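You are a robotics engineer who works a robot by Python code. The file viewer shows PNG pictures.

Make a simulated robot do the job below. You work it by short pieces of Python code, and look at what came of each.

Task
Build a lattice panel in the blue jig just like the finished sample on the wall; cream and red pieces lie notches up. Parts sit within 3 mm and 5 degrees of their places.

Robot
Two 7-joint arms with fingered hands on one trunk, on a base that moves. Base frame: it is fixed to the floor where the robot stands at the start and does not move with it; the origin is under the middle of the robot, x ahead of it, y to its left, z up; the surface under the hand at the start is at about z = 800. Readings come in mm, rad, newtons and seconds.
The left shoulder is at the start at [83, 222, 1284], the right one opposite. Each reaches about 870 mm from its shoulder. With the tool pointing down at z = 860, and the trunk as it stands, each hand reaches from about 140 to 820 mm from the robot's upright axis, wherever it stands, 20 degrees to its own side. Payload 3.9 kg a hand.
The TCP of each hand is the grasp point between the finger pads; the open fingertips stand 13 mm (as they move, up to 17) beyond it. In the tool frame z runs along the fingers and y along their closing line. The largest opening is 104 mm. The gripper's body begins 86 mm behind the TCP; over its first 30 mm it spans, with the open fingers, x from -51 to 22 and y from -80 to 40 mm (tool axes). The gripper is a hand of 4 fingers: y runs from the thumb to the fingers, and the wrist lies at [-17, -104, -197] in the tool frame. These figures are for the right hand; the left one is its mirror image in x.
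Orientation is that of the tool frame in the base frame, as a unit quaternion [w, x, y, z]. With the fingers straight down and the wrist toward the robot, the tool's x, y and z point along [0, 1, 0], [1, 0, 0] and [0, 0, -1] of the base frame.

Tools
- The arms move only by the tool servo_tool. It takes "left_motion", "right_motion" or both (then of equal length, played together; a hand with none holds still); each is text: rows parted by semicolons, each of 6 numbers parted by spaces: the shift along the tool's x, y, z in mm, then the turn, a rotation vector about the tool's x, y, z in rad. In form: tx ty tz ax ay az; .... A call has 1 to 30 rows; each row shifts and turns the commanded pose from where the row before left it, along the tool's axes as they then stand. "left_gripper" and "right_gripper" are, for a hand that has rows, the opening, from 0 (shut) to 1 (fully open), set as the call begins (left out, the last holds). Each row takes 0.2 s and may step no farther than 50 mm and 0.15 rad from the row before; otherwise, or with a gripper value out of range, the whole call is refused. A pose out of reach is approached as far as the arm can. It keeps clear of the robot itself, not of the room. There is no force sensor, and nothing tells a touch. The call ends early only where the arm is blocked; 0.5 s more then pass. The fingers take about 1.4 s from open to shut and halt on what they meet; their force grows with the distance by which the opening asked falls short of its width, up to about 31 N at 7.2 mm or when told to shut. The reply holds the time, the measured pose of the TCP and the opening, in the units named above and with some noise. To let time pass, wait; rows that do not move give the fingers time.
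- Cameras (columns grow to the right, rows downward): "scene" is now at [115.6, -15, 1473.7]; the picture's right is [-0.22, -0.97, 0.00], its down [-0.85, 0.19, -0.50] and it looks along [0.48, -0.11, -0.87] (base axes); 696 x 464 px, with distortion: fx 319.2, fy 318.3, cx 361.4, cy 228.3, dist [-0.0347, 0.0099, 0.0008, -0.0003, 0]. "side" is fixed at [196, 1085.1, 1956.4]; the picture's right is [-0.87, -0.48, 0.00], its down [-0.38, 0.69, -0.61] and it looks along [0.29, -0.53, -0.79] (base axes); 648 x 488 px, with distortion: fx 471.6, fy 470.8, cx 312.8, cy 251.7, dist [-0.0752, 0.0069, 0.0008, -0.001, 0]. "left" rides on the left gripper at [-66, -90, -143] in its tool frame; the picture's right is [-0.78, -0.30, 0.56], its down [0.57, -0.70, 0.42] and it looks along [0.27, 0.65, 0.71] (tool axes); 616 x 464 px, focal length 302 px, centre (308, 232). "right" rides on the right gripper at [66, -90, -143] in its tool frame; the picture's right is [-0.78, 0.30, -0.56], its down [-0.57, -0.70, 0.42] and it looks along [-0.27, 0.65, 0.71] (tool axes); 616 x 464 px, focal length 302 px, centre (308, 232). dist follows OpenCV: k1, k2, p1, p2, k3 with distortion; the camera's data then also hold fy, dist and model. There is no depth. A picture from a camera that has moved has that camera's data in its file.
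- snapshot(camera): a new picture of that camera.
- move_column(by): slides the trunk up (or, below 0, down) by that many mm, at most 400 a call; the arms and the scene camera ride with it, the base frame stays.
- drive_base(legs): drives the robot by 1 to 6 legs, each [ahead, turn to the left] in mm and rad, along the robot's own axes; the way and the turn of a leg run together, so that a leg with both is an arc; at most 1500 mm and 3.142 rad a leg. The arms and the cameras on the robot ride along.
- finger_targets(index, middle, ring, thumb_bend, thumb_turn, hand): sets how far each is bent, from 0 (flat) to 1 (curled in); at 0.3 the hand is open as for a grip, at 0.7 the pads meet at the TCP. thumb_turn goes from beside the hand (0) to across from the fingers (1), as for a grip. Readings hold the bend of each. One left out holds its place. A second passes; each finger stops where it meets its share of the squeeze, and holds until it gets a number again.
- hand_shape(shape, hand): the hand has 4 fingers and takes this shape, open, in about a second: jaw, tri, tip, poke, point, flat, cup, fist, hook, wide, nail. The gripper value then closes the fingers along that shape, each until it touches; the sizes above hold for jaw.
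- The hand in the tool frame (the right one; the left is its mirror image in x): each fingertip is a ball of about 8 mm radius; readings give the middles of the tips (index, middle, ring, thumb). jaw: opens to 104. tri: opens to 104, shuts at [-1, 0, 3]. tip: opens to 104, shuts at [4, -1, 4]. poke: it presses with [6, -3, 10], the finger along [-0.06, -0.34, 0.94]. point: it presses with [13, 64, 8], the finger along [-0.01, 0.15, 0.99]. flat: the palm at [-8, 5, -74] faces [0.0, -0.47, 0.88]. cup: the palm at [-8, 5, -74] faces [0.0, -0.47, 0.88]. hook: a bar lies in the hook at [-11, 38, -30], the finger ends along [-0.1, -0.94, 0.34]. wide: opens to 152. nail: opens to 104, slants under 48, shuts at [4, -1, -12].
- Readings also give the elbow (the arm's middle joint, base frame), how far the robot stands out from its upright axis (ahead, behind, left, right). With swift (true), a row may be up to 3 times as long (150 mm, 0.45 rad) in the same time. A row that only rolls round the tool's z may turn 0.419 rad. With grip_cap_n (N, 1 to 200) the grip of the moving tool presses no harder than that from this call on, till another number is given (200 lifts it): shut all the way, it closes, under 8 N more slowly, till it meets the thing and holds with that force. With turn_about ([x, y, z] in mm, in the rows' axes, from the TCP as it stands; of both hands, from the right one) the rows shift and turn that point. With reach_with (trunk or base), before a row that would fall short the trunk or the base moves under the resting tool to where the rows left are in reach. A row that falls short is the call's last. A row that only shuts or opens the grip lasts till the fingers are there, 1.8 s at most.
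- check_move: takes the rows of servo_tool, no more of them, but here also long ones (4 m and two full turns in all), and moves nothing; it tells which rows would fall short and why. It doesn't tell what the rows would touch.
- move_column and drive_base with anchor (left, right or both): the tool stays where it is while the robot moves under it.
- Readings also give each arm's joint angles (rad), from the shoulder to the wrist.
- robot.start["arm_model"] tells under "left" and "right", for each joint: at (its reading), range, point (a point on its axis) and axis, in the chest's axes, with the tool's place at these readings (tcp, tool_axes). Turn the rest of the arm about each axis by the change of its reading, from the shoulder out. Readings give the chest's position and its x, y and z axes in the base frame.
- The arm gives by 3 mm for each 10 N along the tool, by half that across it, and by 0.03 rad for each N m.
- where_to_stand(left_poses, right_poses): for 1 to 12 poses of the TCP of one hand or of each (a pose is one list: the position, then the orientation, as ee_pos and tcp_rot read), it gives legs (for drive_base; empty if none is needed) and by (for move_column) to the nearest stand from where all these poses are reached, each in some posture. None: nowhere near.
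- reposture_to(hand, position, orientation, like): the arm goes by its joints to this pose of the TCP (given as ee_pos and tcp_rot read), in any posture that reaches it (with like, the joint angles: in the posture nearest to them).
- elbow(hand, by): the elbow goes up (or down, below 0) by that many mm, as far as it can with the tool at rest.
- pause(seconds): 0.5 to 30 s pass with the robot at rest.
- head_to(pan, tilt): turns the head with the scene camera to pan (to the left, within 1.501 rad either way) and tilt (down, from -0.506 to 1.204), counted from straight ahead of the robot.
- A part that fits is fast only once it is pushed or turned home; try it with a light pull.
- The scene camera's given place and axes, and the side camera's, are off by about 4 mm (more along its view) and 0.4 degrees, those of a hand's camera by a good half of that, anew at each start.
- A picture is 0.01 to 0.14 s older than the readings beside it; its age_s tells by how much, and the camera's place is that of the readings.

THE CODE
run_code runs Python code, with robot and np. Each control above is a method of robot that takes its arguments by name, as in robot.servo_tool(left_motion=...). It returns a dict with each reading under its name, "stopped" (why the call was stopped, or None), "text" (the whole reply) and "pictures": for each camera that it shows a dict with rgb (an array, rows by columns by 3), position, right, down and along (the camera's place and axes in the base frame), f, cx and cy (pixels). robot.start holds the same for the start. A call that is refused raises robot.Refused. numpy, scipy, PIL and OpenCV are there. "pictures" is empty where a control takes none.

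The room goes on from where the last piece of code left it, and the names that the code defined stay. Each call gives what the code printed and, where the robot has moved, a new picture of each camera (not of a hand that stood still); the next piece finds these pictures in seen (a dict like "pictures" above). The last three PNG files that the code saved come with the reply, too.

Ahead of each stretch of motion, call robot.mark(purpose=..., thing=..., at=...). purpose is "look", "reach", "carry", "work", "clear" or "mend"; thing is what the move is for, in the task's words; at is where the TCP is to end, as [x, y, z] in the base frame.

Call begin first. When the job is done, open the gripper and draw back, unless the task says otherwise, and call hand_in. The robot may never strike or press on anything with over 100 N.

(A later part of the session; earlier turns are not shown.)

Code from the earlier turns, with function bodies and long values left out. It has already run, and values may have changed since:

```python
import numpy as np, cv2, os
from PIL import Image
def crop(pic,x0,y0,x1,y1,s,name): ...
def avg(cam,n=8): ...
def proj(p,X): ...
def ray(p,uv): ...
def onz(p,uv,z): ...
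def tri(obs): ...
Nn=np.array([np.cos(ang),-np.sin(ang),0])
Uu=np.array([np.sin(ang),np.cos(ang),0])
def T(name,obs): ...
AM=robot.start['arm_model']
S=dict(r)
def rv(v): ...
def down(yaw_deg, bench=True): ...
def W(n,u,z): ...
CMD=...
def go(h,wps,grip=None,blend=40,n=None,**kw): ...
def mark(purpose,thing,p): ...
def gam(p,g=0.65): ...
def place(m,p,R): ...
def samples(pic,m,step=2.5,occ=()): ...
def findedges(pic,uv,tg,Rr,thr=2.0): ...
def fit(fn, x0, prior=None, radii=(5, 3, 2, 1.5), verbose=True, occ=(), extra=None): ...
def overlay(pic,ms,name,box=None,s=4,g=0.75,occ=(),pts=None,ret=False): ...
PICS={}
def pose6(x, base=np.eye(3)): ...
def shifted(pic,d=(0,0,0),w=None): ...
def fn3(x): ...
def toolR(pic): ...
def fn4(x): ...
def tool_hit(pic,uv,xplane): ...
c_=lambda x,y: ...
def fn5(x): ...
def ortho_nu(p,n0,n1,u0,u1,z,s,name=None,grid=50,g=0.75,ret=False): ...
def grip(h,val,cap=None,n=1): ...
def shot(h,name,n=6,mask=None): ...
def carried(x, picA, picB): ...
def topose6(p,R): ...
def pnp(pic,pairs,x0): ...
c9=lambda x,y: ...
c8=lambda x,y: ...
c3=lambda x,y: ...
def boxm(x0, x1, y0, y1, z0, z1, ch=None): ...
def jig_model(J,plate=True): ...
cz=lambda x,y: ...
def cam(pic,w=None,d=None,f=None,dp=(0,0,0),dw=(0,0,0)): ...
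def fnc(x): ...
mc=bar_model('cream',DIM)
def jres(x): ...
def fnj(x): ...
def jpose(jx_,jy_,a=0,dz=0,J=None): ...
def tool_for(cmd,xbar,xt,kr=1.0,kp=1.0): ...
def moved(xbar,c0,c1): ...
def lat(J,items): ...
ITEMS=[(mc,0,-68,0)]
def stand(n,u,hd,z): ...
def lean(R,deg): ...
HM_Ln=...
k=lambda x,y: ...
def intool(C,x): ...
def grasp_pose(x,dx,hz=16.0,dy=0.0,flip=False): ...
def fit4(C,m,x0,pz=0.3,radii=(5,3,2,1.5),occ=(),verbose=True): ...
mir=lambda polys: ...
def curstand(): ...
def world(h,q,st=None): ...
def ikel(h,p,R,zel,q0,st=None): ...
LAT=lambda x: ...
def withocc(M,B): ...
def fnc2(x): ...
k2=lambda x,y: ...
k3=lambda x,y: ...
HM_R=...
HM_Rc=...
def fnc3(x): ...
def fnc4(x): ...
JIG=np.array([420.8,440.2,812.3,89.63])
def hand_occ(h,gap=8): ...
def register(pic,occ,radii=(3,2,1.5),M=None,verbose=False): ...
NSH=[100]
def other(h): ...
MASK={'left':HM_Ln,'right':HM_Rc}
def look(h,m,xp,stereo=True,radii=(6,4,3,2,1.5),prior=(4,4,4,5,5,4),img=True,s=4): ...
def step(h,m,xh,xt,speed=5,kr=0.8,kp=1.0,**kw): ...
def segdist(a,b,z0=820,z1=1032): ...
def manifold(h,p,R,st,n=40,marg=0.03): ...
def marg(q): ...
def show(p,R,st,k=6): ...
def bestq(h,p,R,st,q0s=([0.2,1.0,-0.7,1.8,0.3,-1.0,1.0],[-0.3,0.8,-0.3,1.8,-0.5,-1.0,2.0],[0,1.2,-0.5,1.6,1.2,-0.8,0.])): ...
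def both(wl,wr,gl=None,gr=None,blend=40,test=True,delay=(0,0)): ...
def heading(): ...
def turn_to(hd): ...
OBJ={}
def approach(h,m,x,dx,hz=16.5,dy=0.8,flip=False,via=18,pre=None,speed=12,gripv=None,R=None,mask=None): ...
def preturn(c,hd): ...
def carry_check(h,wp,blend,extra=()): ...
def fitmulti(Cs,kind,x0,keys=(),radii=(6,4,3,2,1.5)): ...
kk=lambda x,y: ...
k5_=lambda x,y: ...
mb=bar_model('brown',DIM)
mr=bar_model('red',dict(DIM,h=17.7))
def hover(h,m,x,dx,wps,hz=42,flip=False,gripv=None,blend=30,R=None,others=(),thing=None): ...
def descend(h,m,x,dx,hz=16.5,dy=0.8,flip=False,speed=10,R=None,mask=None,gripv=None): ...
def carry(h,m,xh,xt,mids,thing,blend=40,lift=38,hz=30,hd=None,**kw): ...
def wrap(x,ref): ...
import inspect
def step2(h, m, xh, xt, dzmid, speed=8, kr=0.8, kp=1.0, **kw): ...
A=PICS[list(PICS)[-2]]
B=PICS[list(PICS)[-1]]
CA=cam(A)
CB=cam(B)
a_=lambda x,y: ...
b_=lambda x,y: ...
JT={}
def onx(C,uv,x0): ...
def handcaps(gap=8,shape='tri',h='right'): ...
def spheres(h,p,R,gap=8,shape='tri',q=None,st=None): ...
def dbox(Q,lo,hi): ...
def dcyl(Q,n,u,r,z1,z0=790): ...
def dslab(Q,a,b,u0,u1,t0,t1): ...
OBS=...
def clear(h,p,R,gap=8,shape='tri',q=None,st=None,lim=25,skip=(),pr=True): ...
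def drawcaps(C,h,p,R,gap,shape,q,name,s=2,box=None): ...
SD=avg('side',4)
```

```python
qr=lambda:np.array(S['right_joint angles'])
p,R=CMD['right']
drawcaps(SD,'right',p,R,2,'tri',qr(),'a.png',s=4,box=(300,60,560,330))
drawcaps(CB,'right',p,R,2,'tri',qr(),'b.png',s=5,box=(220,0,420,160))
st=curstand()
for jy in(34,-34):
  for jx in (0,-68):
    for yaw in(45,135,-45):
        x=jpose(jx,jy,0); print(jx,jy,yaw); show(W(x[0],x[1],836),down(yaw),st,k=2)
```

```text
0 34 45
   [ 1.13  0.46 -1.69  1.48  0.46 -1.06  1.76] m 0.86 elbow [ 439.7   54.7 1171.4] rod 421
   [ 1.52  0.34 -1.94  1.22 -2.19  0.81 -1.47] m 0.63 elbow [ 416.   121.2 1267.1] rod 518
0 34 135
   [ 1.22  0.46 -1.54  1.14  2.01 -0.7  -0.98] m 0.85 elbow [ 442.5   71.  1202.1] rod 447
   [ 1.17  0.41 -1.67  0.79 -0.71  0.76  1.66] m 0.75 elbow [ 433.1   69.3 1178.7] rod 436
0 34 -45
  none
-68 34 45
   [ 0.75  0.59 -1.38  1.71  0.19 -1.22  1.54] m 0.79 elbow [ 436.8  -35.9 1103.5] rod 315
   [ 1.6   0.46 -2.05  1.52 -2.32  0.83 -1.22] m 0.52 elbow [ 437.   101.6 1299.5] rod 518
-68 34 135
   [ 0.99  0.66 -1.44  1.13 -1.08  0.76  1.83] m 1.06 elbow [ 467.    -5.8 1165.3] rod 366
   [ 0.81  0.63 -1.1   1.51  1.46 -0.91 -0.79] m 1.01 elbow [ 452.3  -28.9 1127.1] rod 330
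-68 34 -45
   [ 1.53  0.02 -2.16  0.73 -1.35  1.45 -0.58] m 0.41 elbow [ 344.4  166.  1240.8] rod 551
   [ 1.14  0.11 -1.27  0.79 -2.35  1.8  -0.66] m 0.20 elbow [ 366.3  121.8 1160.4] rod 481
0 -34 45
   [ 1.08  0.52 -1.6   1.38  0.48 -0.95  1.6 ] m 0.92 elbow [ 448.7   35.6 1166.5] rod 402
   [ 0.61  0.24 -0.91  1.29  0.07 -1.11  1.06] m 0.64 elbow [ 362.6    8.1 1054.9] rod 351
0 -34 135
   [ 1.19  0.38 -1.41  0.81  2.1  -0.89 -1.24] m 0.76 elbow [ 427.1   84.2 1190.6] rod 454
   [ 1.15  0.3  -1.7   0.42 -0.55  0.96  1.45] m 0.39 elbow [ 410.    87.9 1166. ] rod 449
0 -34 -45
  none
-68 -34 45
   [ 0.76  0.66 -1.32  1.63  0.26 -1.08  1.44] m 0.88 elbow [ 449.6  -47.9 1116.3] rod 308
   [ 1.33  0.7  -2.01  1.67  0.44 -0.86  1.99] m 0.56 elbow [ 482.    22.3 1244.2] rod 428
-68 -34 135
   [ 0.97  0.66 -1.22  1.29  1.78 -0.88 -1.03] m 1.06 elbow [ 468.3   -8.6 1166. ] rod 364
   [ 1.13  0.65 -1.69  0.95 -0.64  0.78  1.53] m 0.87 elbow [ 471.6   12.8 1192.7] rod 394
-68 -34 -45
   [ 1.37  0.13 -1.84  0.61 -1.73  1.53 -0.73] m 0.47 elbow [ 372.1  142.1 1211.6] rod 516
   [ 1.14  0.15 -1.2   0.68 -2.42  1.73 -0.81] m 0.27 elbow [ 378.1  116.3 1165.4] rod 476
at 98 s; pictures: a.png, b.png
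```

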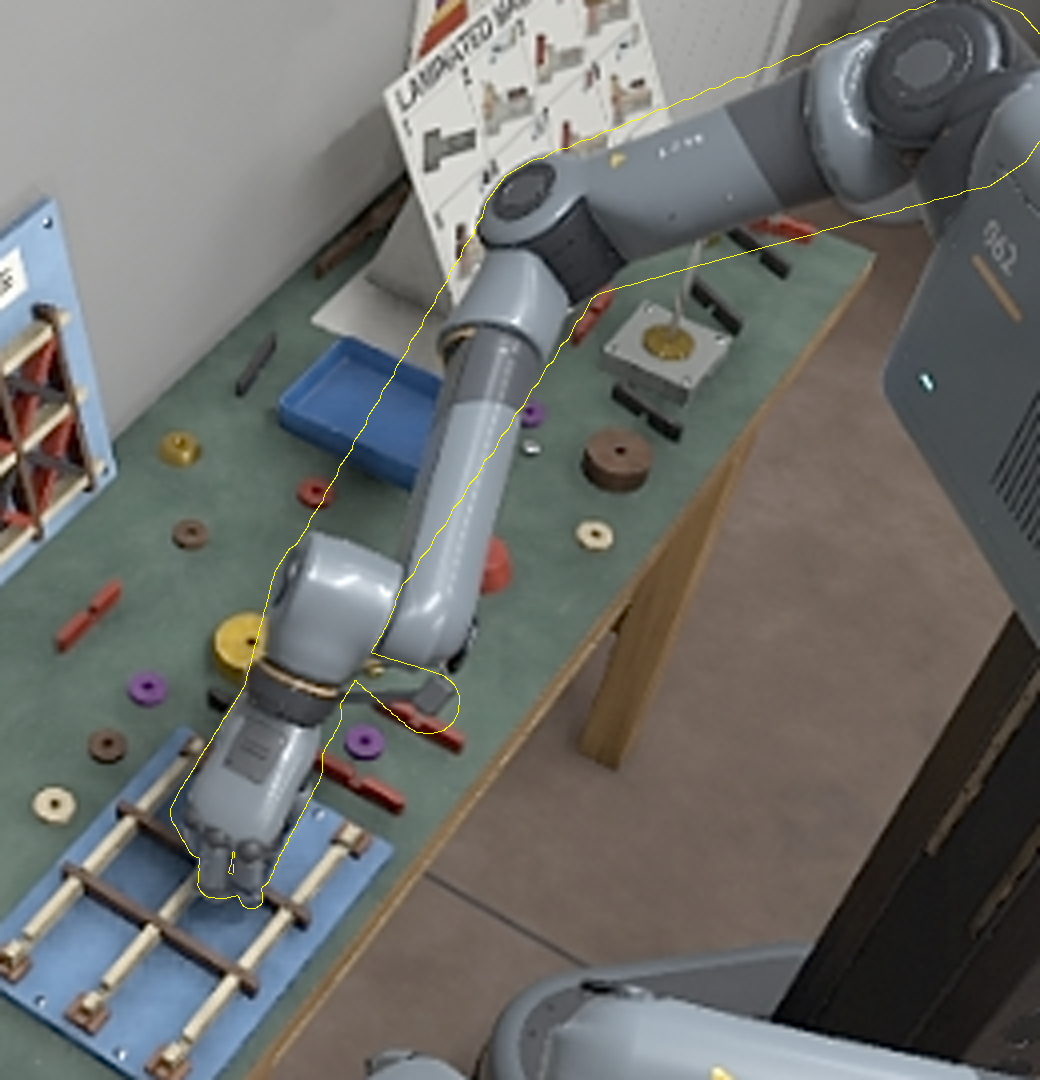

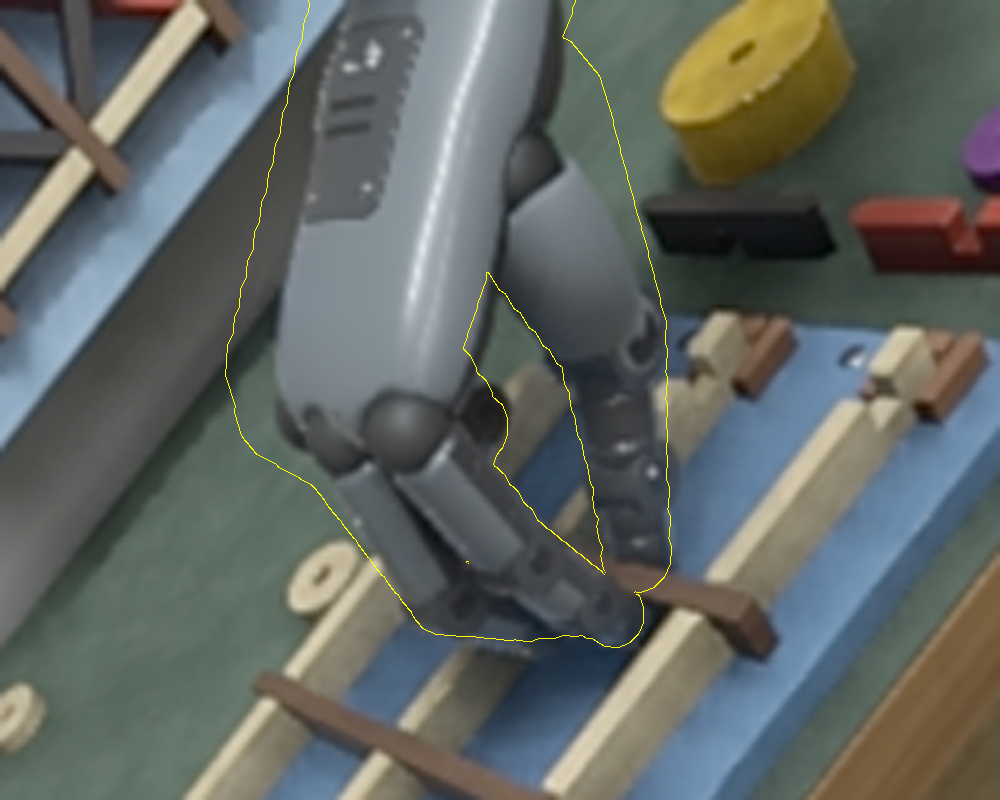

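```python
c=CMD['right']; mark('clear','brown bar',c[0]+[0,0,40])
grip('right',0.19); ITEMS.append((mb,-34,0,90))
A=shot('right','rel_b2',mask=HM_R)
x=np.array(OBJ['r3'],float); x[3]+=180
wps=[(c[0]+[0,0,36],c[1],20),(W(372,230,862),down(90))]
xo,C=hover('right',mr,x,0,wps,thing='red piece',blend=25)
print(xo)
```

```text
right t 99.8 nu [388.5 407.1 829.7] yaw 90.67 err [0.  0.5 0.5] rot [ 0.11  0.33 -0.14] gap 21.3 stopped None
   tips [[7.2, 17.1, 3.6], [-11.6, 18.2, 4.4], [-29.9, -7.2, -54.5], [-0.6, -19.3, 2.4]] q [0.716, 0.618, -1.216, 1.595, 0.637, -0.67, 0.473] elbow [ 440.9  -43.4 1108.1] chest [0.5, -1.1, 1277.8]
8 every row is in reach
right t 101.9 nu [368.7 190.9 840.9] yaw 89.45 err [-1.5  0.7 -1.2] rot [ 0.26  0.44 -0.06] gap 21.3 stopped None
   tips [[8.3, 17.6, 4.5], [-11.6, 18.2, 4.4], [-29.8, -6.7, -54.1], [-0.6, -19.3, 2.4]] q [0.264, 1.199, -1.143, 2.236, 0.3, -0.634, 0.66] elbow [ 438.3 -240.8 1156.7] chest [0.5, -1.1, 1277.4]
fit n [92] rms 0.56 x [371.63, 190.4, 799.84, 179.68] sd [0.09, 0.15, 0.27, 0.17]
overlay box (151, 196, 403, 409) scale 4.0
 moved [ 1.5  0.9 -0.3  0.2  0.   0. ]
[371.63375295 190.3970931  799.83753924 179.67892776   0.
   0.        ]
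at 102 s; pictures: scene, right, side, a.png
```

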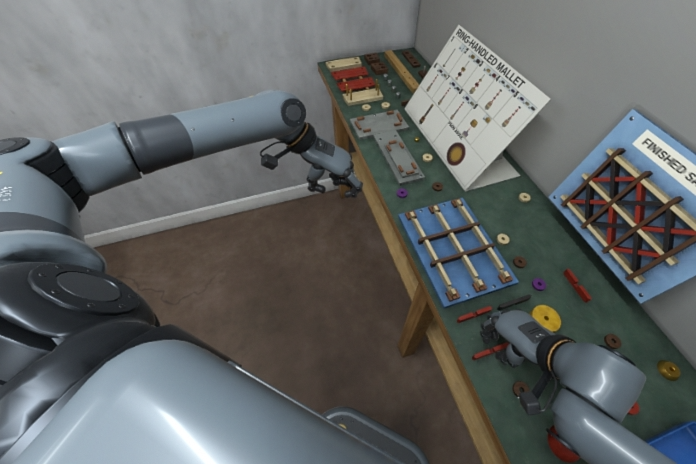

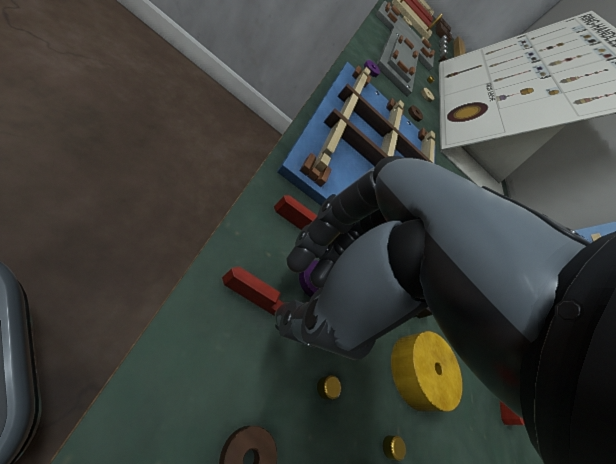

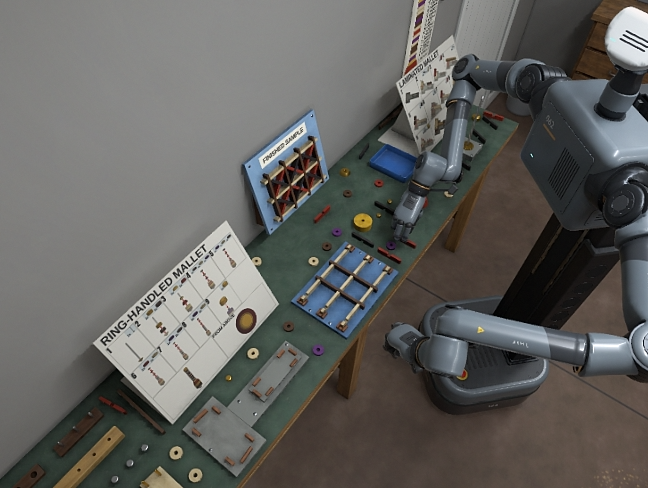

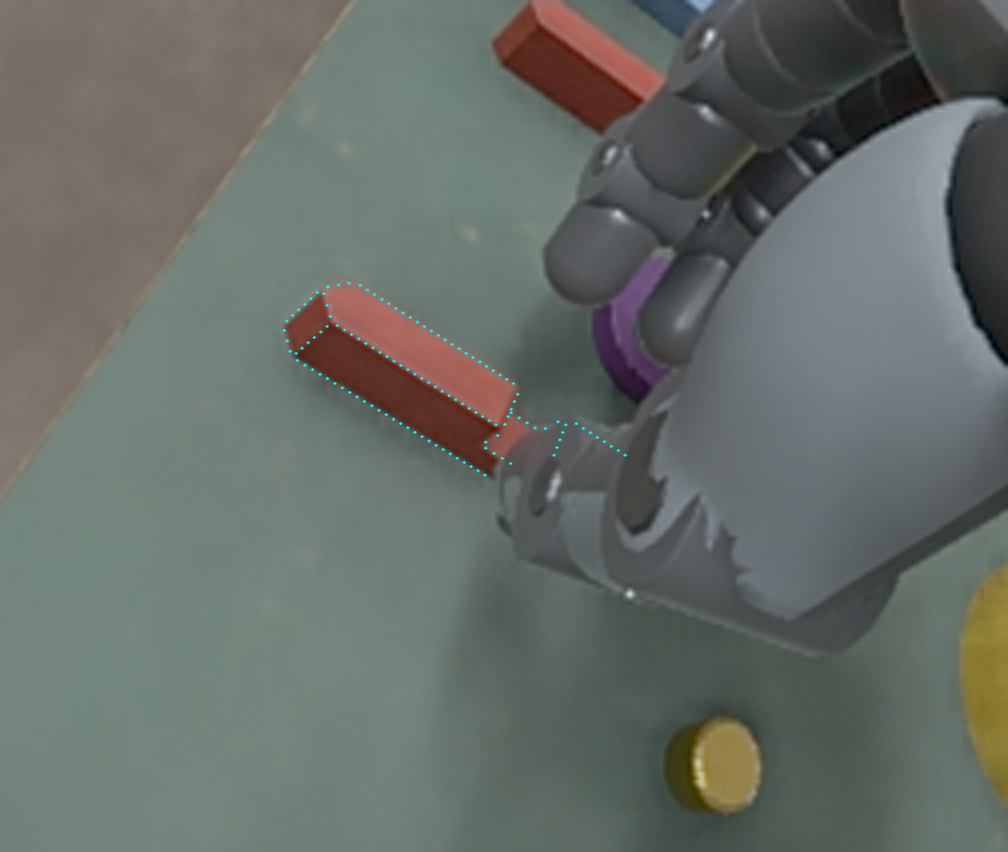

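```python
print(list(PICS)[-10:])
C1=cam(PICS['r114']); C2=cam(PICS['r115']); C3=cam(PICS['l118'])
crop(gam(C1),70,80,150,145,10,'a.png'); crop(gam(C2),65,50,150,120,10,'b.png'); crop(gam(C3),400,10,445,45,16,'c.png')
```

```text
['r114', 'r115', 'r116', 'l116', 'r117', 'l117', 'r118', 'l118', 'rel_b2', 'r119']
at 102 s; pictures: a.png, b.png, c.png
```

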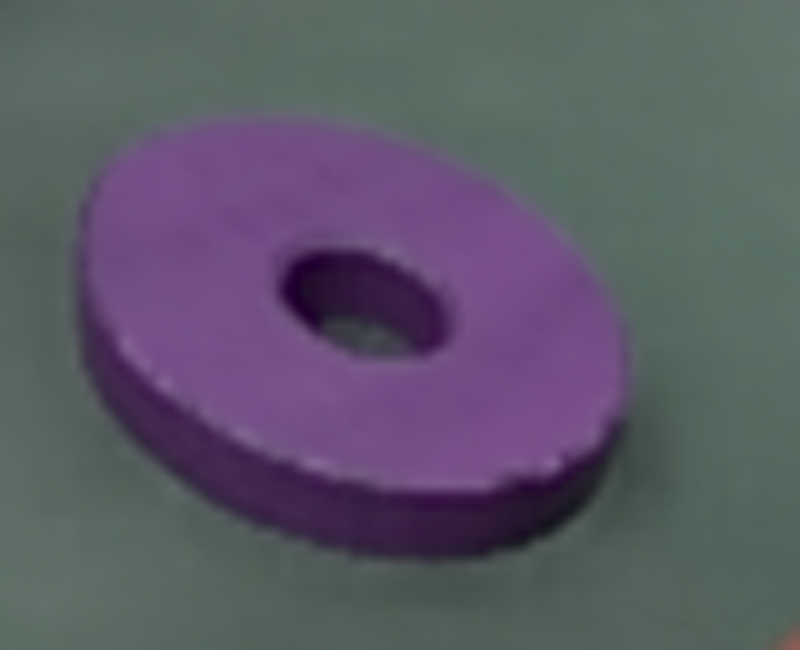

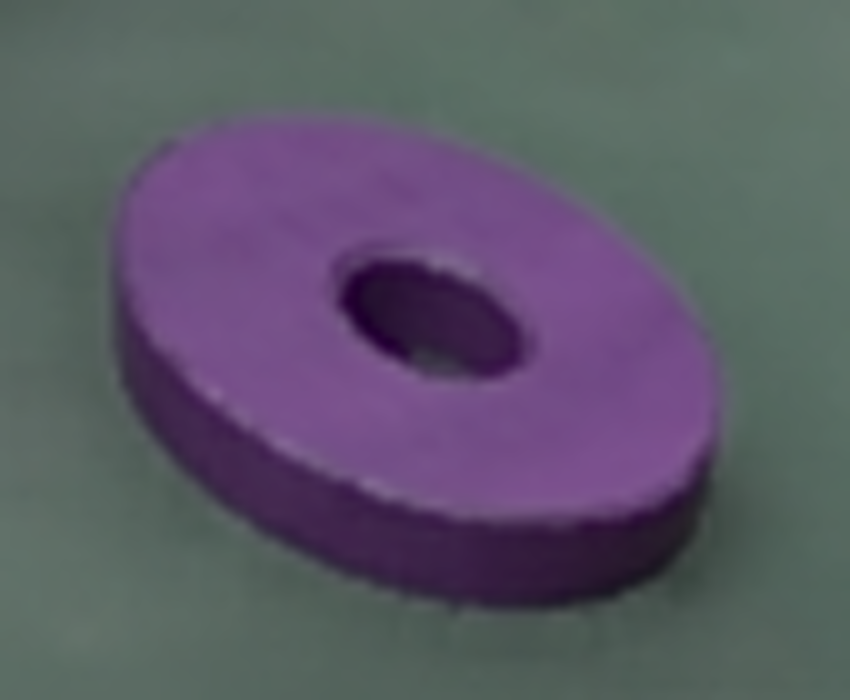

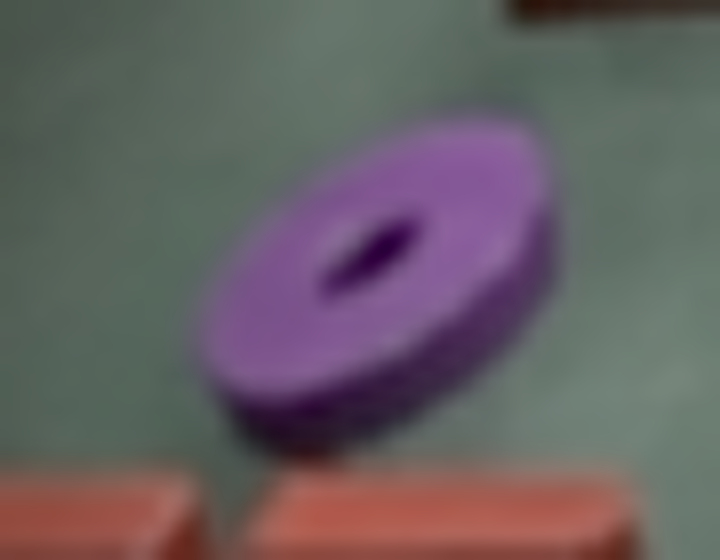

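```python
X=T('purple',[(C1,(70+36.5,80+30.0)),(C2,(65+43.2,50+31.3)),(C3,(400+372/16,10+255/16))])
print(np.linalg.norm(onz(C1,(70+63,80+38),X[2])-X))
```

```text
purple [421.7 174.1 808.8] nu [394.9 228.3 808.8] [array([-0.28,  1.62]), array([-0.87,  0.85]), array([-1.05, -0.56])]
15.12808673633416
at 102 s; pictures: none, as the robot has not moved
```

```python
xo[2]=800.3
xh=descend('right',mr,xo,0,hz=17.5,dy=0.2); print(xh)
```

```text
right t 103.1 nu [371.5 191.2 816.4] yaw 89.45 err [-0.2  0.6 -1.4] rot [ 0.15  0.56 -0.23] gap 21.3 stopped None
   tips [[8.3, 17.6, 4.5], [-11.6, 18.2, 4.4], [-29.8, -6.7, -54.1], [-0.6, -19.3, 2.4]] q [0.246, 1.147, -1.155, 2.157, 0.272, -0.599, 0.644] elbow [ 435.  -232.7 1143. ] chest [0.4, -1.2, 1277.4]
fit n [109] rms 0.56 x [372.38, 191.28, 799.75, 179.5, -0.47, 0.12] sd [0.12, 0.19, 0.33, 0.2, 0.22, 0.26]
 in tool [-0.7  0.1 17.4] axis [ 1.    -0.001  0.013] moved [ 0.7  0.9 -0.5 -0.2 -0.5  0.1]
overlay box (183, 190, 404, 381) scale 4.0
[ 3.72380936e+02  1.91279054e+02  7.99753960e+02  1.79497177e+02
 -4.66542717e-01  1.16743981e-01]
at 103 s; pictures: scene, right, side, a.png
```

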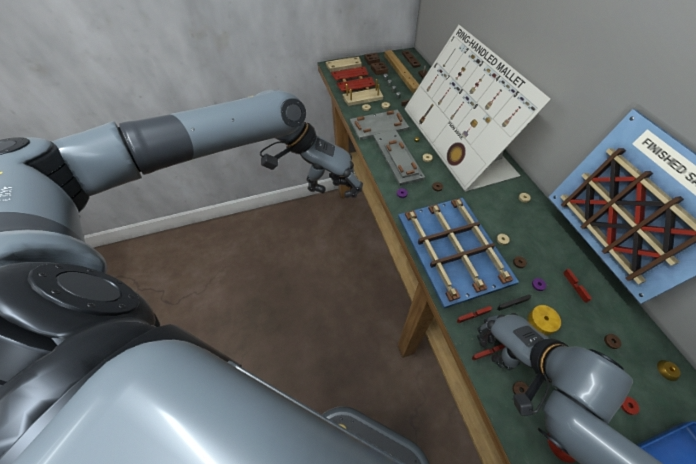

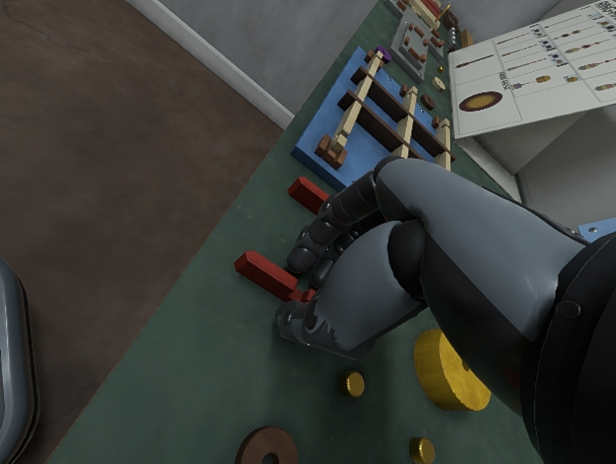

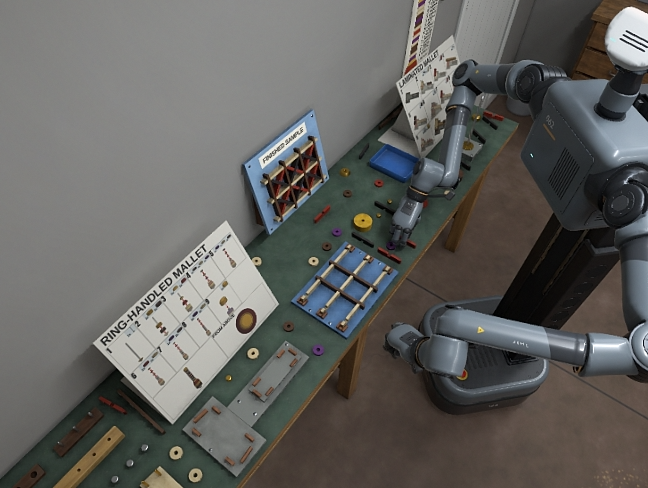

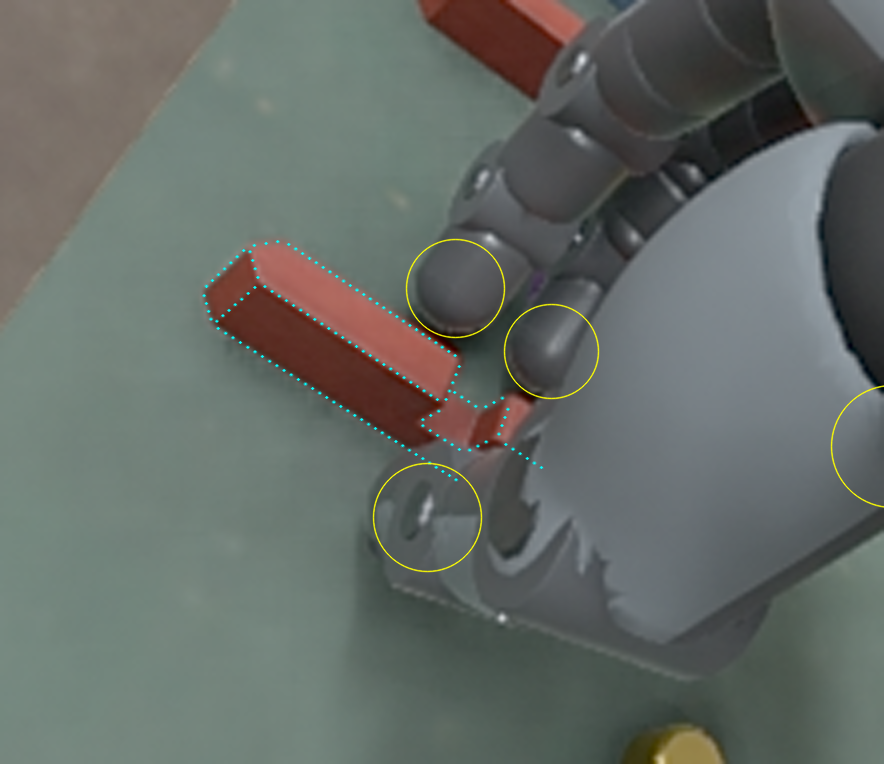

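```python
grip('right',0,14,n=2)
def held(h,m,xh,img=True):
    NSH[0]+=1; A=shot(h,'%s%d'%(h[0],NSH[0]),mask=MASK[h]); C=cam(A)
    x1=fit(lambda x:[(C,place(m,*pose6(x)))],xh,prior=[3,3,0.7,4,4,2],radii=(5,3,2,1.5))
    o,R_=intool(C,x1); print(' in tool',np.round(o,1),'axis',np.round(R_[:,0],3),'up',np.round(R_[:,2],3),'moved',np.round(x1-xh,1))
    uv=proj(C,place(m,*pose6(x1))[0].reshape(-1,3)); box=(max(int(uv[:,0].min())-40,0),max(int(uv[:,1].min())-40,0),min(int(uv[:,0].max())+40,616),min(int(uv[:,1].max())+40,464))
    if img: overlay(C,[place(m,*pose6(x1))],'a.png',box=box,s=5,g=0.55)
    return x1
xh=held('right',mr,xh)
```

```text
right t 104.6 nu [371.8 191.1 816.6] yaw 89.45 err [ 0.2  0.5 -1.2] rot [ 0.15  0.45 -0.23] gap 3.0 stopped None
   tips [[7.1, 7.3, 3.1], [-10.9, 5.4, 3.9], [-30.3, -6.6, -57.2], [1.5, -6.9, 1.4]] q [0.246, 1.148, -1.155, 2.157, 0.272, -0.599, 0.644] elbow [ 434.5 -234.9 1143.8] chest [0.4, -1.2, 1277.4]
fit n [88] rms 0.47 x [372.51, 190.86, 799.42, 173.61, -6.27, 0.43] sd [0.18, 0.32, 0.55, 0.37, 0.25, 0.57]
 in tool [-0.7 -0.3 17.8] axis [0.995 0.102 0.018] up [ 0.029 -0.105 -0.994] moved [ 0.1 -0.4 -0.3 -5.9 -5.8  0.3]
overlay box (196, 208, 391, 377) scale 5.0
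at 105 s; pictures: scene, right, side, a.png
```

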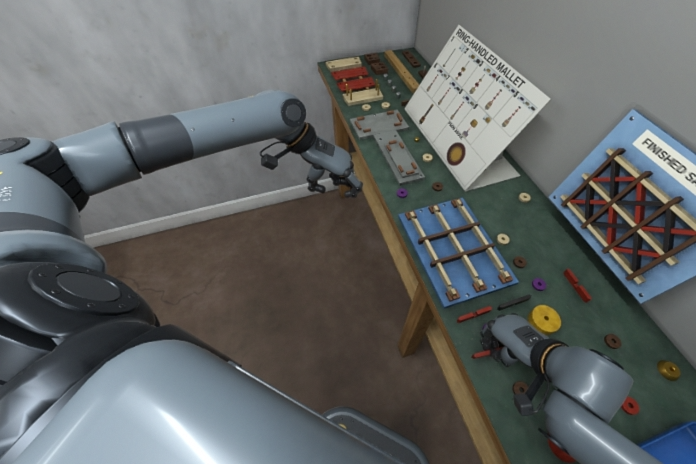

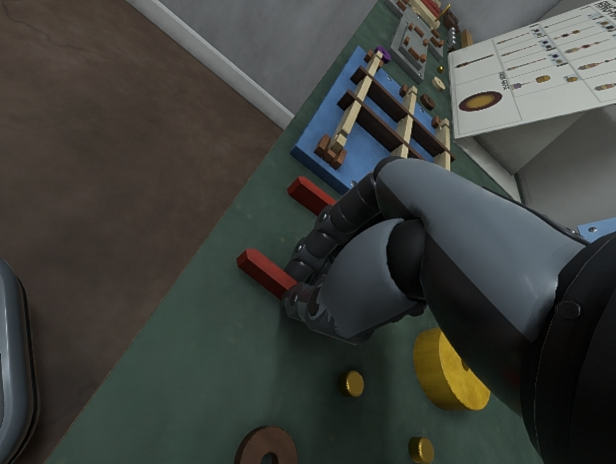

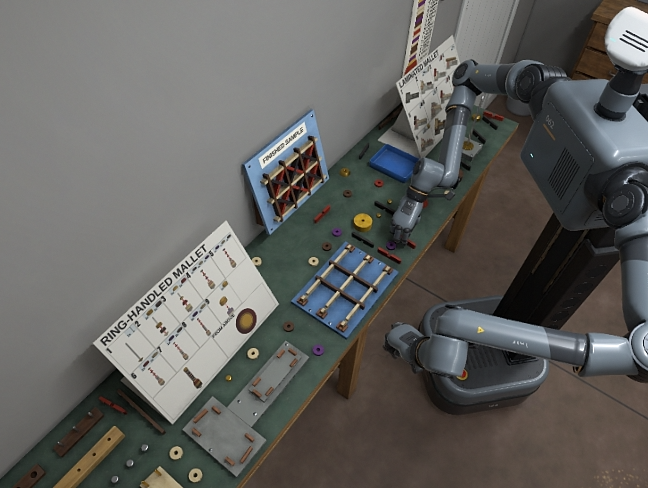

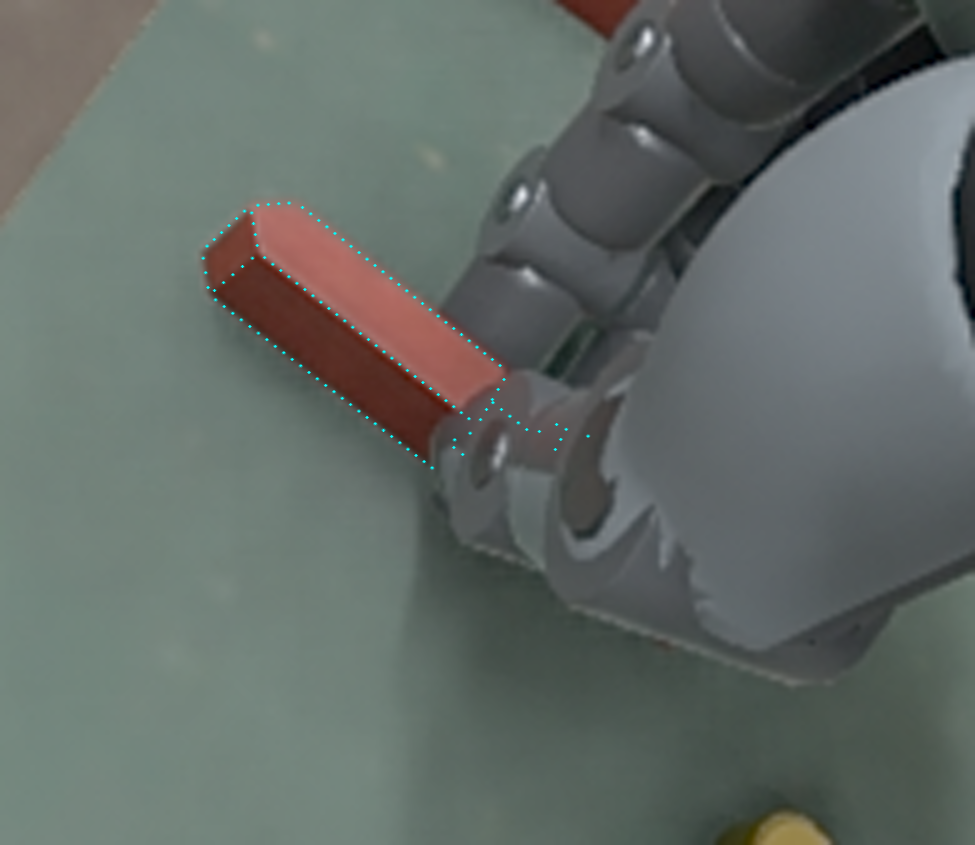

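```python
HM_Rd=HM_Rc+[[(279,296),(288,286),(297,279),(316,280),(316,300),(279,320)]]
MASK['right']=HM_Rd
xh=held('right',mr,xh,img=False)
NOM=[(i[1],i[2],i[3]) for i in ITEMS]
def refit(pics,idx=None,radii=(2,1.5),apply=True,sig=0.35):
    global ITEMS
    idx=list(range(len(ITEMS))) if idx is None else idx; k=len(idx); base=list(ITEMS)
    def items(x):
        it=list(base)
        for j,i in enumerate(idx): m,a,b,c=base[i]; it[i]=(m,a+x[3*j],b+x[3*j+1],c+x[3*j+2])
        return it
    def fn(x):
        M=lat(JIG,items(x)); return [(cam(p_,dp=x[3*k+6*j:3*k+6*j+3],dw=x[3*k+6*j+3:3*k+6*j+6]),withocc(M,oc)) for j,(p_,oc) in enumerate(pics)]
    x0=np.zeros(3*k+6*len(pics))
    for j,(p_,oc) in enumerate(pics): x0[3*k+6*j:3*k+6*j+3]=register(p_,oc)[1]
    x=fit(fn,x0,prior=[sig,sig,0.25]*k+([0.5]*3+[0.05]*3)*len(pics),radii=radii,verbose=False)
    it=items(x)
    for i in idx: print(i,np.round(it[i][1:],2))
    if apply: ITEMS=it
    return it
L1=shot('left','lj1',mask=HM_Ln)
it=refit([(PICS['rel_b2'],[]),(L1,hand_occ('right')),(PICS['r119'],[])],apply=False)
it=refit([(PICS['rel_b2'],[])],apply=False)
it=refit([(L1,hand_occ('right'))],apply=False)
```

```text
fit n [77] rms 0.30 x [372.53, 190.87, 799.37, 173.6, -6.27, 0.42] sd [0.18, 0.34, 0.58, 0.38, 0.26, 0.57]
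 in tool [-0.7 -0.3 17.9] axis [0.995 0.102 0.018] up [ 0.029 -0.105 -0.994] moved [ 0.  0. -0. -0. -0. -0.]
 reg right [-0.5 -0.3 -0.7] [ 0.03 -0.01  0.01]
 reg left [-0.   0.6  0.9] [-0.01 -0.    0.03]
 reg right [-0.8 -1.2  1.6] [ 0.03 -0.01  0.  ]
0 [-5.900e-01 -6.883e+01  3.000e-02]
1 [-0.17 -0.75 -0.02]
2 [-3.10e-01  6.74e+01  2.00e-02]
3 [33.92 -0.25 89.94]
4 [-34.48  -0.83  89.92]
 reg right [-0.5 -0.3 -0.7] [ 0.03 -0.01  0.01]
0 [ -0.53 -68.53   0.3 ]
1 [-0.16 -0.6   0.07]
2 [-3.000e-01  6.741e+01  2.000e-02]
3 [33.88 -0.26 90.  ]
4 [-34.48  -0.84  89.93]
 reg left [-0.   0.6  0.9] [-0.01 -0.    0.03]
0 [ -0.27 -68.44   0.08]
1 [-0.2  -0.58 -0.  ]
2 [-2.300e-01  6.726e+01 -2.000e-02]
3 [ 3.434e+01 -7.000e-02  8.986e+01]
4 [-34.25  -0.42  89.92]
at 105 s; pictures: none, as the robot has not moved
```

```python
it=refit([(PICS['rel_b2'],[]),(L1,hand_occ('right'))])
def bar_line(i):
    m,a,b,c=ITEMS[i]; p,R=pose6(jpose(a,b,c)); return p[:2],R[:2,0],R[:2,1]
def cell(jx,jy,a):
    # target pose of a diagonal from the real bars; a = 45 or 135 (jig angle)
    cr=[i for i,t in enumerate(ITEMS) if t[0] is mc and abs(t[2]-jy)<40]; br=[i for i,t in enumerate(ITEMS) if t[0] is mb and abs(t[1]-jx)<40]
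    assert len(cr)==2 and len(br)==2
    p0,R0=pose6(jpose(jx,jy,a)); K=[]
    for i in cr:
        for j in br:
            A_=[];b_=[]
            for k in(i,j):
                p,ex,ey=bar_line(k); s=np.sign((p0[:2]-p)@ey); A_.append(ey); b_.append(p@ey+4*s)
            K.append(np.linalg.solve(A_,b_))
    K=np.array(K); t=(K-p0[:2])@R0[:2,0]; e1,e0=K[t.argmax()],K[t.argmin()]; c=np.r_[(e1+e0)/2,JIG[2]]; d=np.r_[e1-e0,0]
    x=np.array([c@Nn,c@Uu,JIG[2],np.degrees(np.arctan2(d@Uu,d@Nn)),0,0]); x=wrap(x,jpose(jx,jy,a))
    print('cell',jx,jy,'diag %.2f'%np.linalg.norm(d),'vs nominal',np.round(x-jpose(jx,jy,a),2)[[0,1,3]]); return x
def dpose(xt,dz,pitch=0,sh=0):
    x=np.array(xt,float); a=np.radians(x[3]); x[0]+=sh*np.cos(a); x[1]+=sh*np.sin(a); x[2]+=dz; x[5]=pitch; return x
def latclear(p,R,gap,shape='tri',h='right'):
    Q,r,N=spheres(h,p,R,gap,shape); X=Q[:,:1]*Nn+Q[:,1:2]*Uu+Q[:,2:]*np.array([0,0,1.]); best={}
    for c,Rb,s in LAT(JIG)[1]:
        d=dbox((X-c)@Rb,-np.array(s),np.array(s))-r
        for nm in('index','middle','thumb'): best[nm]=min(best.get(nm,99),round(float(d[N==nm].min()),1))
    return best
XT=cell(0,34,135)
for dz in(12,8,5,2):
    c1=tool_for(CMD['right'],xh,dpose(XT,dz)); print(dz,latclear(*c1,2),latclear(*c1,14),latclear(*c1,20))
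def carry2(h,m,xh,xt,mids,thing,blend=35,lift=36,hd=None,drop=12,**kw):
    c0=CMD[h]; hov=tool_for(c0,xh,xt)
    end=hov if hd is None else preturn(hov,hd)
    wp=([(c0[0]+[0,0,lift],c0[1],20)] if lift else [])+list(mids)+([(end[0]+[0,0,drop],end[1],40),(end[0],end[1],15)] if hd is None else [(end[0],end[1])])
    assert carry_check(h,wp,blend,[(end[0]-[0,0,20],end[1])])
    mark('carry',thing,hov[0]-[0,0,max(xt[2]-JIG[2]-8,0)])
    go(h,wp,blend=blend)
    if hd is not None: turn_to(hd)
    x,cams=look(h,m,wrap(moved(xh,c0,CMD[h]),xt),radii=(9,6,4,3,2,1.5),**kw); x=wrap(x,xt)
    print('piece - aim',np.round(x-np.array(xt),2)); return x
xh=carry2('right',mr,xh,dpose(XT,26,4,-1),[(W(376,260,868),down(100))],'red piece')
```

```text
reg right [-0.5 -0.3 -0.7] [ 0.03 -0.01  0.01]
 reg left [-0.   0.6  0.9] [-0.01 -0.    0.03]
0 [ -0.6  -68.6    0.24]
1 [-0.18 -0.66  0.04]
2 [-2.900e-01  6.738e+01  1.000e-02]
3 [34.04 -0.28 90.02]
4 [-34.48  -0.85  89.92]
cell 0 34 diag 85.17 vs nominal [ 0.63 -0.18  0.19]
12 {'index': 11.1, 'middle': 8.5, 'thumb': 16.7} {'index': 6.5, 'middle': 5.8, 'thumb': 12.9} {'index': 4.3, 'middle': 4.0, 'thumb': 11.1}
8 {'index': 9.1, 'middle': 6.0, 'thumb': 15.3} {'index': 5.3, 'middle': 2.9, 'thumb': 11.1} {'index': 2.9, 'middle': 1.5, 'thumb': 9.1}
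5 {'index': 7.7, 'middle': 4.0, 'thumb': 12.5} {'index': 3.6, 'middle': 1.3, 'thumb': 10.2} {'index': 1.6, 'middle': -0.3, 'thumb': 8.0}
2 {'index': 6.6, 'middle': 1.8, 'thumb': 9.5} {'index': 2.4, 'middle': -0.6, 'thumb': 9.3} {'index': 0.3, 'middle': -1.6, 'thumb': 7.4}
11 every row is in reach
right t 107.3 nu [386.6 440.7 855.8] yaw 140.46 err [ 1.   0.  -0.8] rot [ 0.09  0.5  -0.05] gap 0.2 stopped None
   tips [[6.9, 4.7, 3.5], [-10.7, 3.8, 3.1], [-29.5, -5.5, -63.8], [-0.2, -5.6, 2.7]] q [1.122, 0.45, -1.323, 1.225, 1.632, -0.895, -0.855] elbow [ 438.8   60.4 1177.6] chest [0.5, -1.0, 1277.4]
 reg right [ 1.  -0.9  0. ] [-0.01  0.07  0.1 ]
 reg left [0.6 0.3 1.1] [-0.01 -0.    0.02]
fit n [70, 19] rms 0.82 x [389.28, 436.12, 842.91, -133.39, 16.02, 5.76] sd [0.18, 0.13, 0.35, 0.35, 0.28, 0.67]
 in tool [ 2.  -4.3 13.5] axis [0.996 0.077 0.049] up [ 0.035  0.176 -0.984]
overlay box (187, 198, 400, 381) scale 4.0
overlay box (245, 59, 398, 183) scale 6.0
piece - aim [ 1.14 -4.82  4.61  1.79 16.02  1.76]
at 107 s; pictures: scene, right, side, a.png, b.png
```

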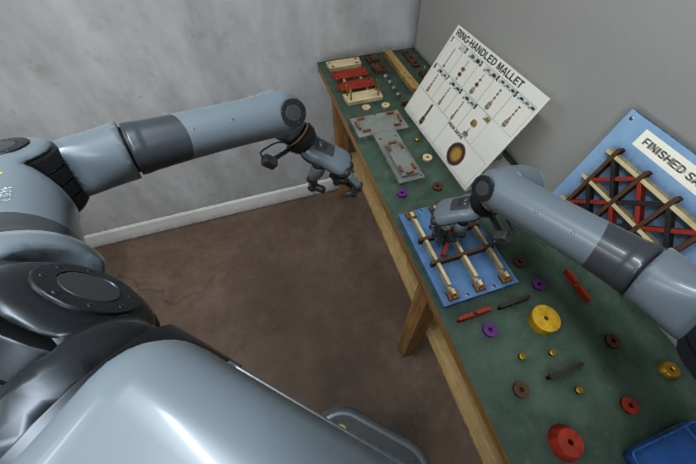

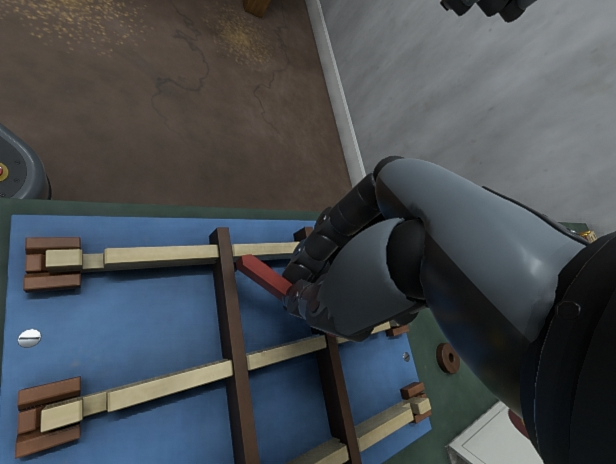

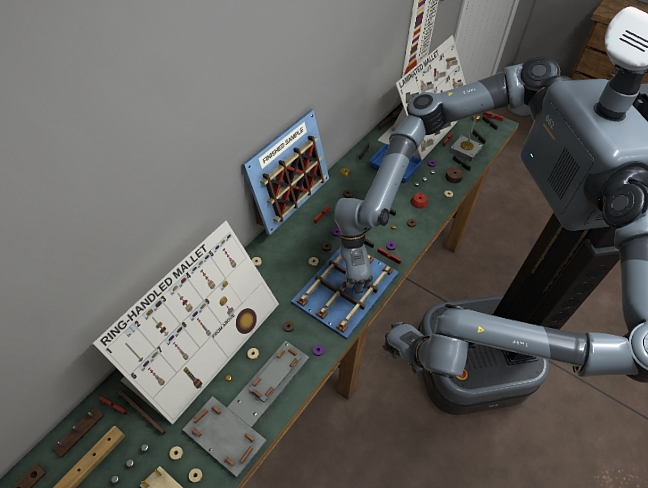

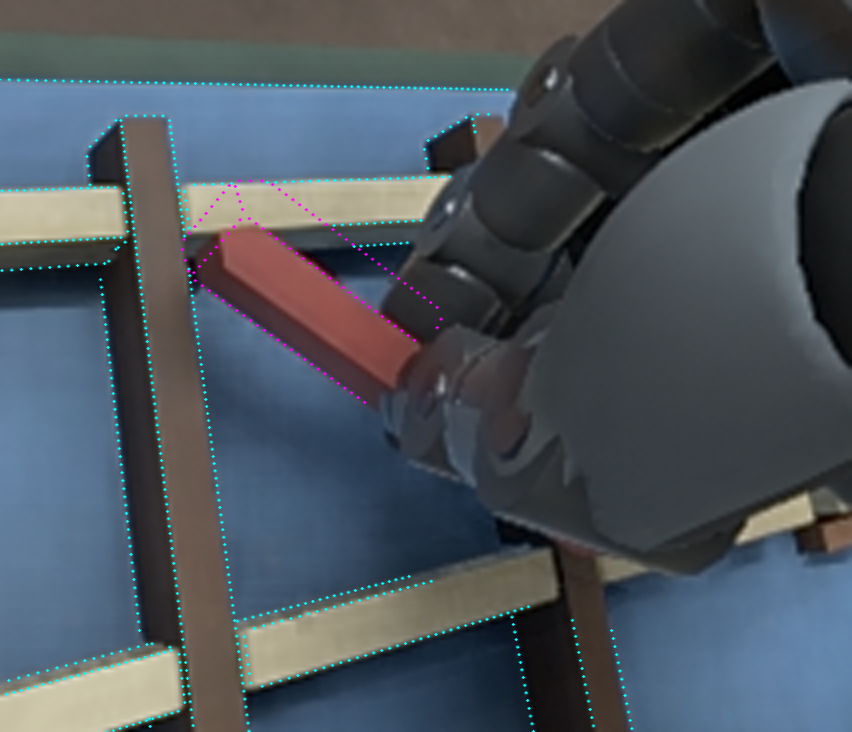

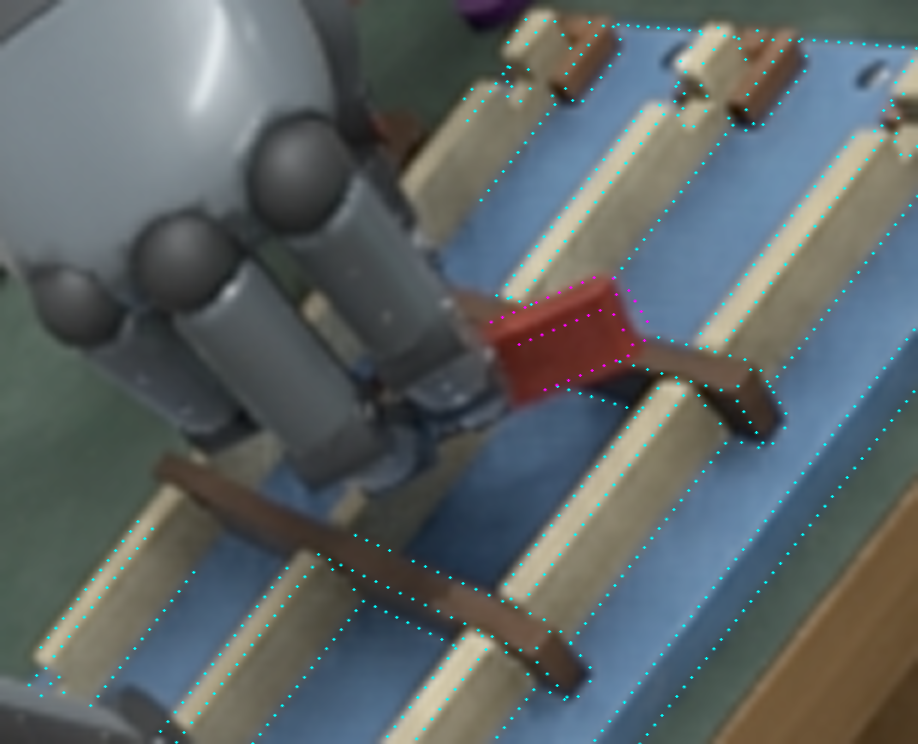

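```python
print(list(PICS)[-3:])
A=PICS[list(PICS)[-2]]; B=PICS[list(PICS)[-1]]
def score(cams,m,x):
    s=0;n=0
    for C,oc in cams:
        I,Tt,uv,tg=samples(C,withocc(place(m,*pose6(x)),oc))
        if len(I)==0: continue
        q,nr,wt=findedges(C['src'],uv,tg,1.5); e=((q-uv)*nr).sum(1); s+=(wt*np.exp(-0.5*(e/0.5)**2)).sum(); n+=len(I)
    return s/max(n,1),s
def multifit(cams,m,xp,starts,prior=(4,4,4,6,10,5)):
    lb=LAT(JIG)[1]; res=[]
    for dr,dyaw,dp in starts:
        p,R=pose6(xp); c=p+R@[0,0,13.5]; R2=R@rv([0,0,np.radians(dyaw)])@rv([0,np.radians(dp),0])@rv([np.radians(dr),0,0]); x0=wrap(topose6(c-R2@[0,0,13.5],R2),xp)
        x=fit(lambda x:[(C,withocc(place(m,*pose6(x)),oc+lb)) for C,oc in cams],x0,prior=prior,radii=(5,3,2,1.5),verbose=False)
        res.append((score([(C,oc+lb) for C,oc in cams],m,x),x))
    res.sort(key=lambda t:-t[0][0])
    for s,x in res[:4]: print('  ',np.round(s,2),np.round(x,2))
    return res[0][1]
def showfit(cams,m,x,s=5):
    lb=LAT(JIG)[1]
    for (C,oc),nm in zip(cams,('a.png','b.png')):
        M=place(m,*pose6(x)); uv=proj(C,M[0].reshape(-1,3)); H,W_=C['rgb'].shape[:2]
        box=(max(int(uv[:,0].min())-35,0),max(int(uv[:,1].min())-35,0),min(int(uv[:,0].max())+35,W_),min(int(uv[:,1].max())+35,H))
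        overlay(C,[withocc(LAT(JIG),M[1]+oc),withocc(M,oc+lb)],nm,box=box,s=s if nm=='a.png' else 7)
xp=dpose(XT,26,4,-1); hb=place(mr,*pose6(xp))[1]; ho=hand_occ('right')
cams=[(register(A,hb)[0],[]),(register(B,hb+ho)[0],ho)]
xh=multifit(cams,mr,xp,[(r,y,0) for r in(-30,-20,-10,0) for y in(-3,3)])
showfit(cams,mr,xh); print(intool(cams[0][0],xh))
```

```text
['lj1', 'r123', 'l123']
 reg right [ 1.  -0.9  0. ] [-0.01  0.07  0.1 ]
 reg left [0.6 0.3 1.1] [-0.01 -0.    0.02]
   [ 0.66 65.6 ] [387.12 442.91 842.02 225.87 -24.63   8.  ]
   [ 0.62 49.11] [386.58 443.75 840.85 226.02 -25.61   8.26]
   [ 0.61 63.55] [383.1  444.29 839.36 228.43 -32.8    2.36]
   [ 0.58 62.3 ] [385.58 442.01 839.67 227.34   0.92   4.49]
overlay box (206, 218, 389, 373) scale 5.0
overlay box (254, 71, 387, 175) scale 7.0
(array([-1.79473852,  1.78274042, 13.89995775]), array([[ 0.99185662,  0.03707168,  0.12184471],
       [ 0.09367938, -0.86049435, -0.50077306],
       [ 0.08628219,  0.50810941, -0.85695987]]))
at 107 s; pictures: a.png, b.png
```

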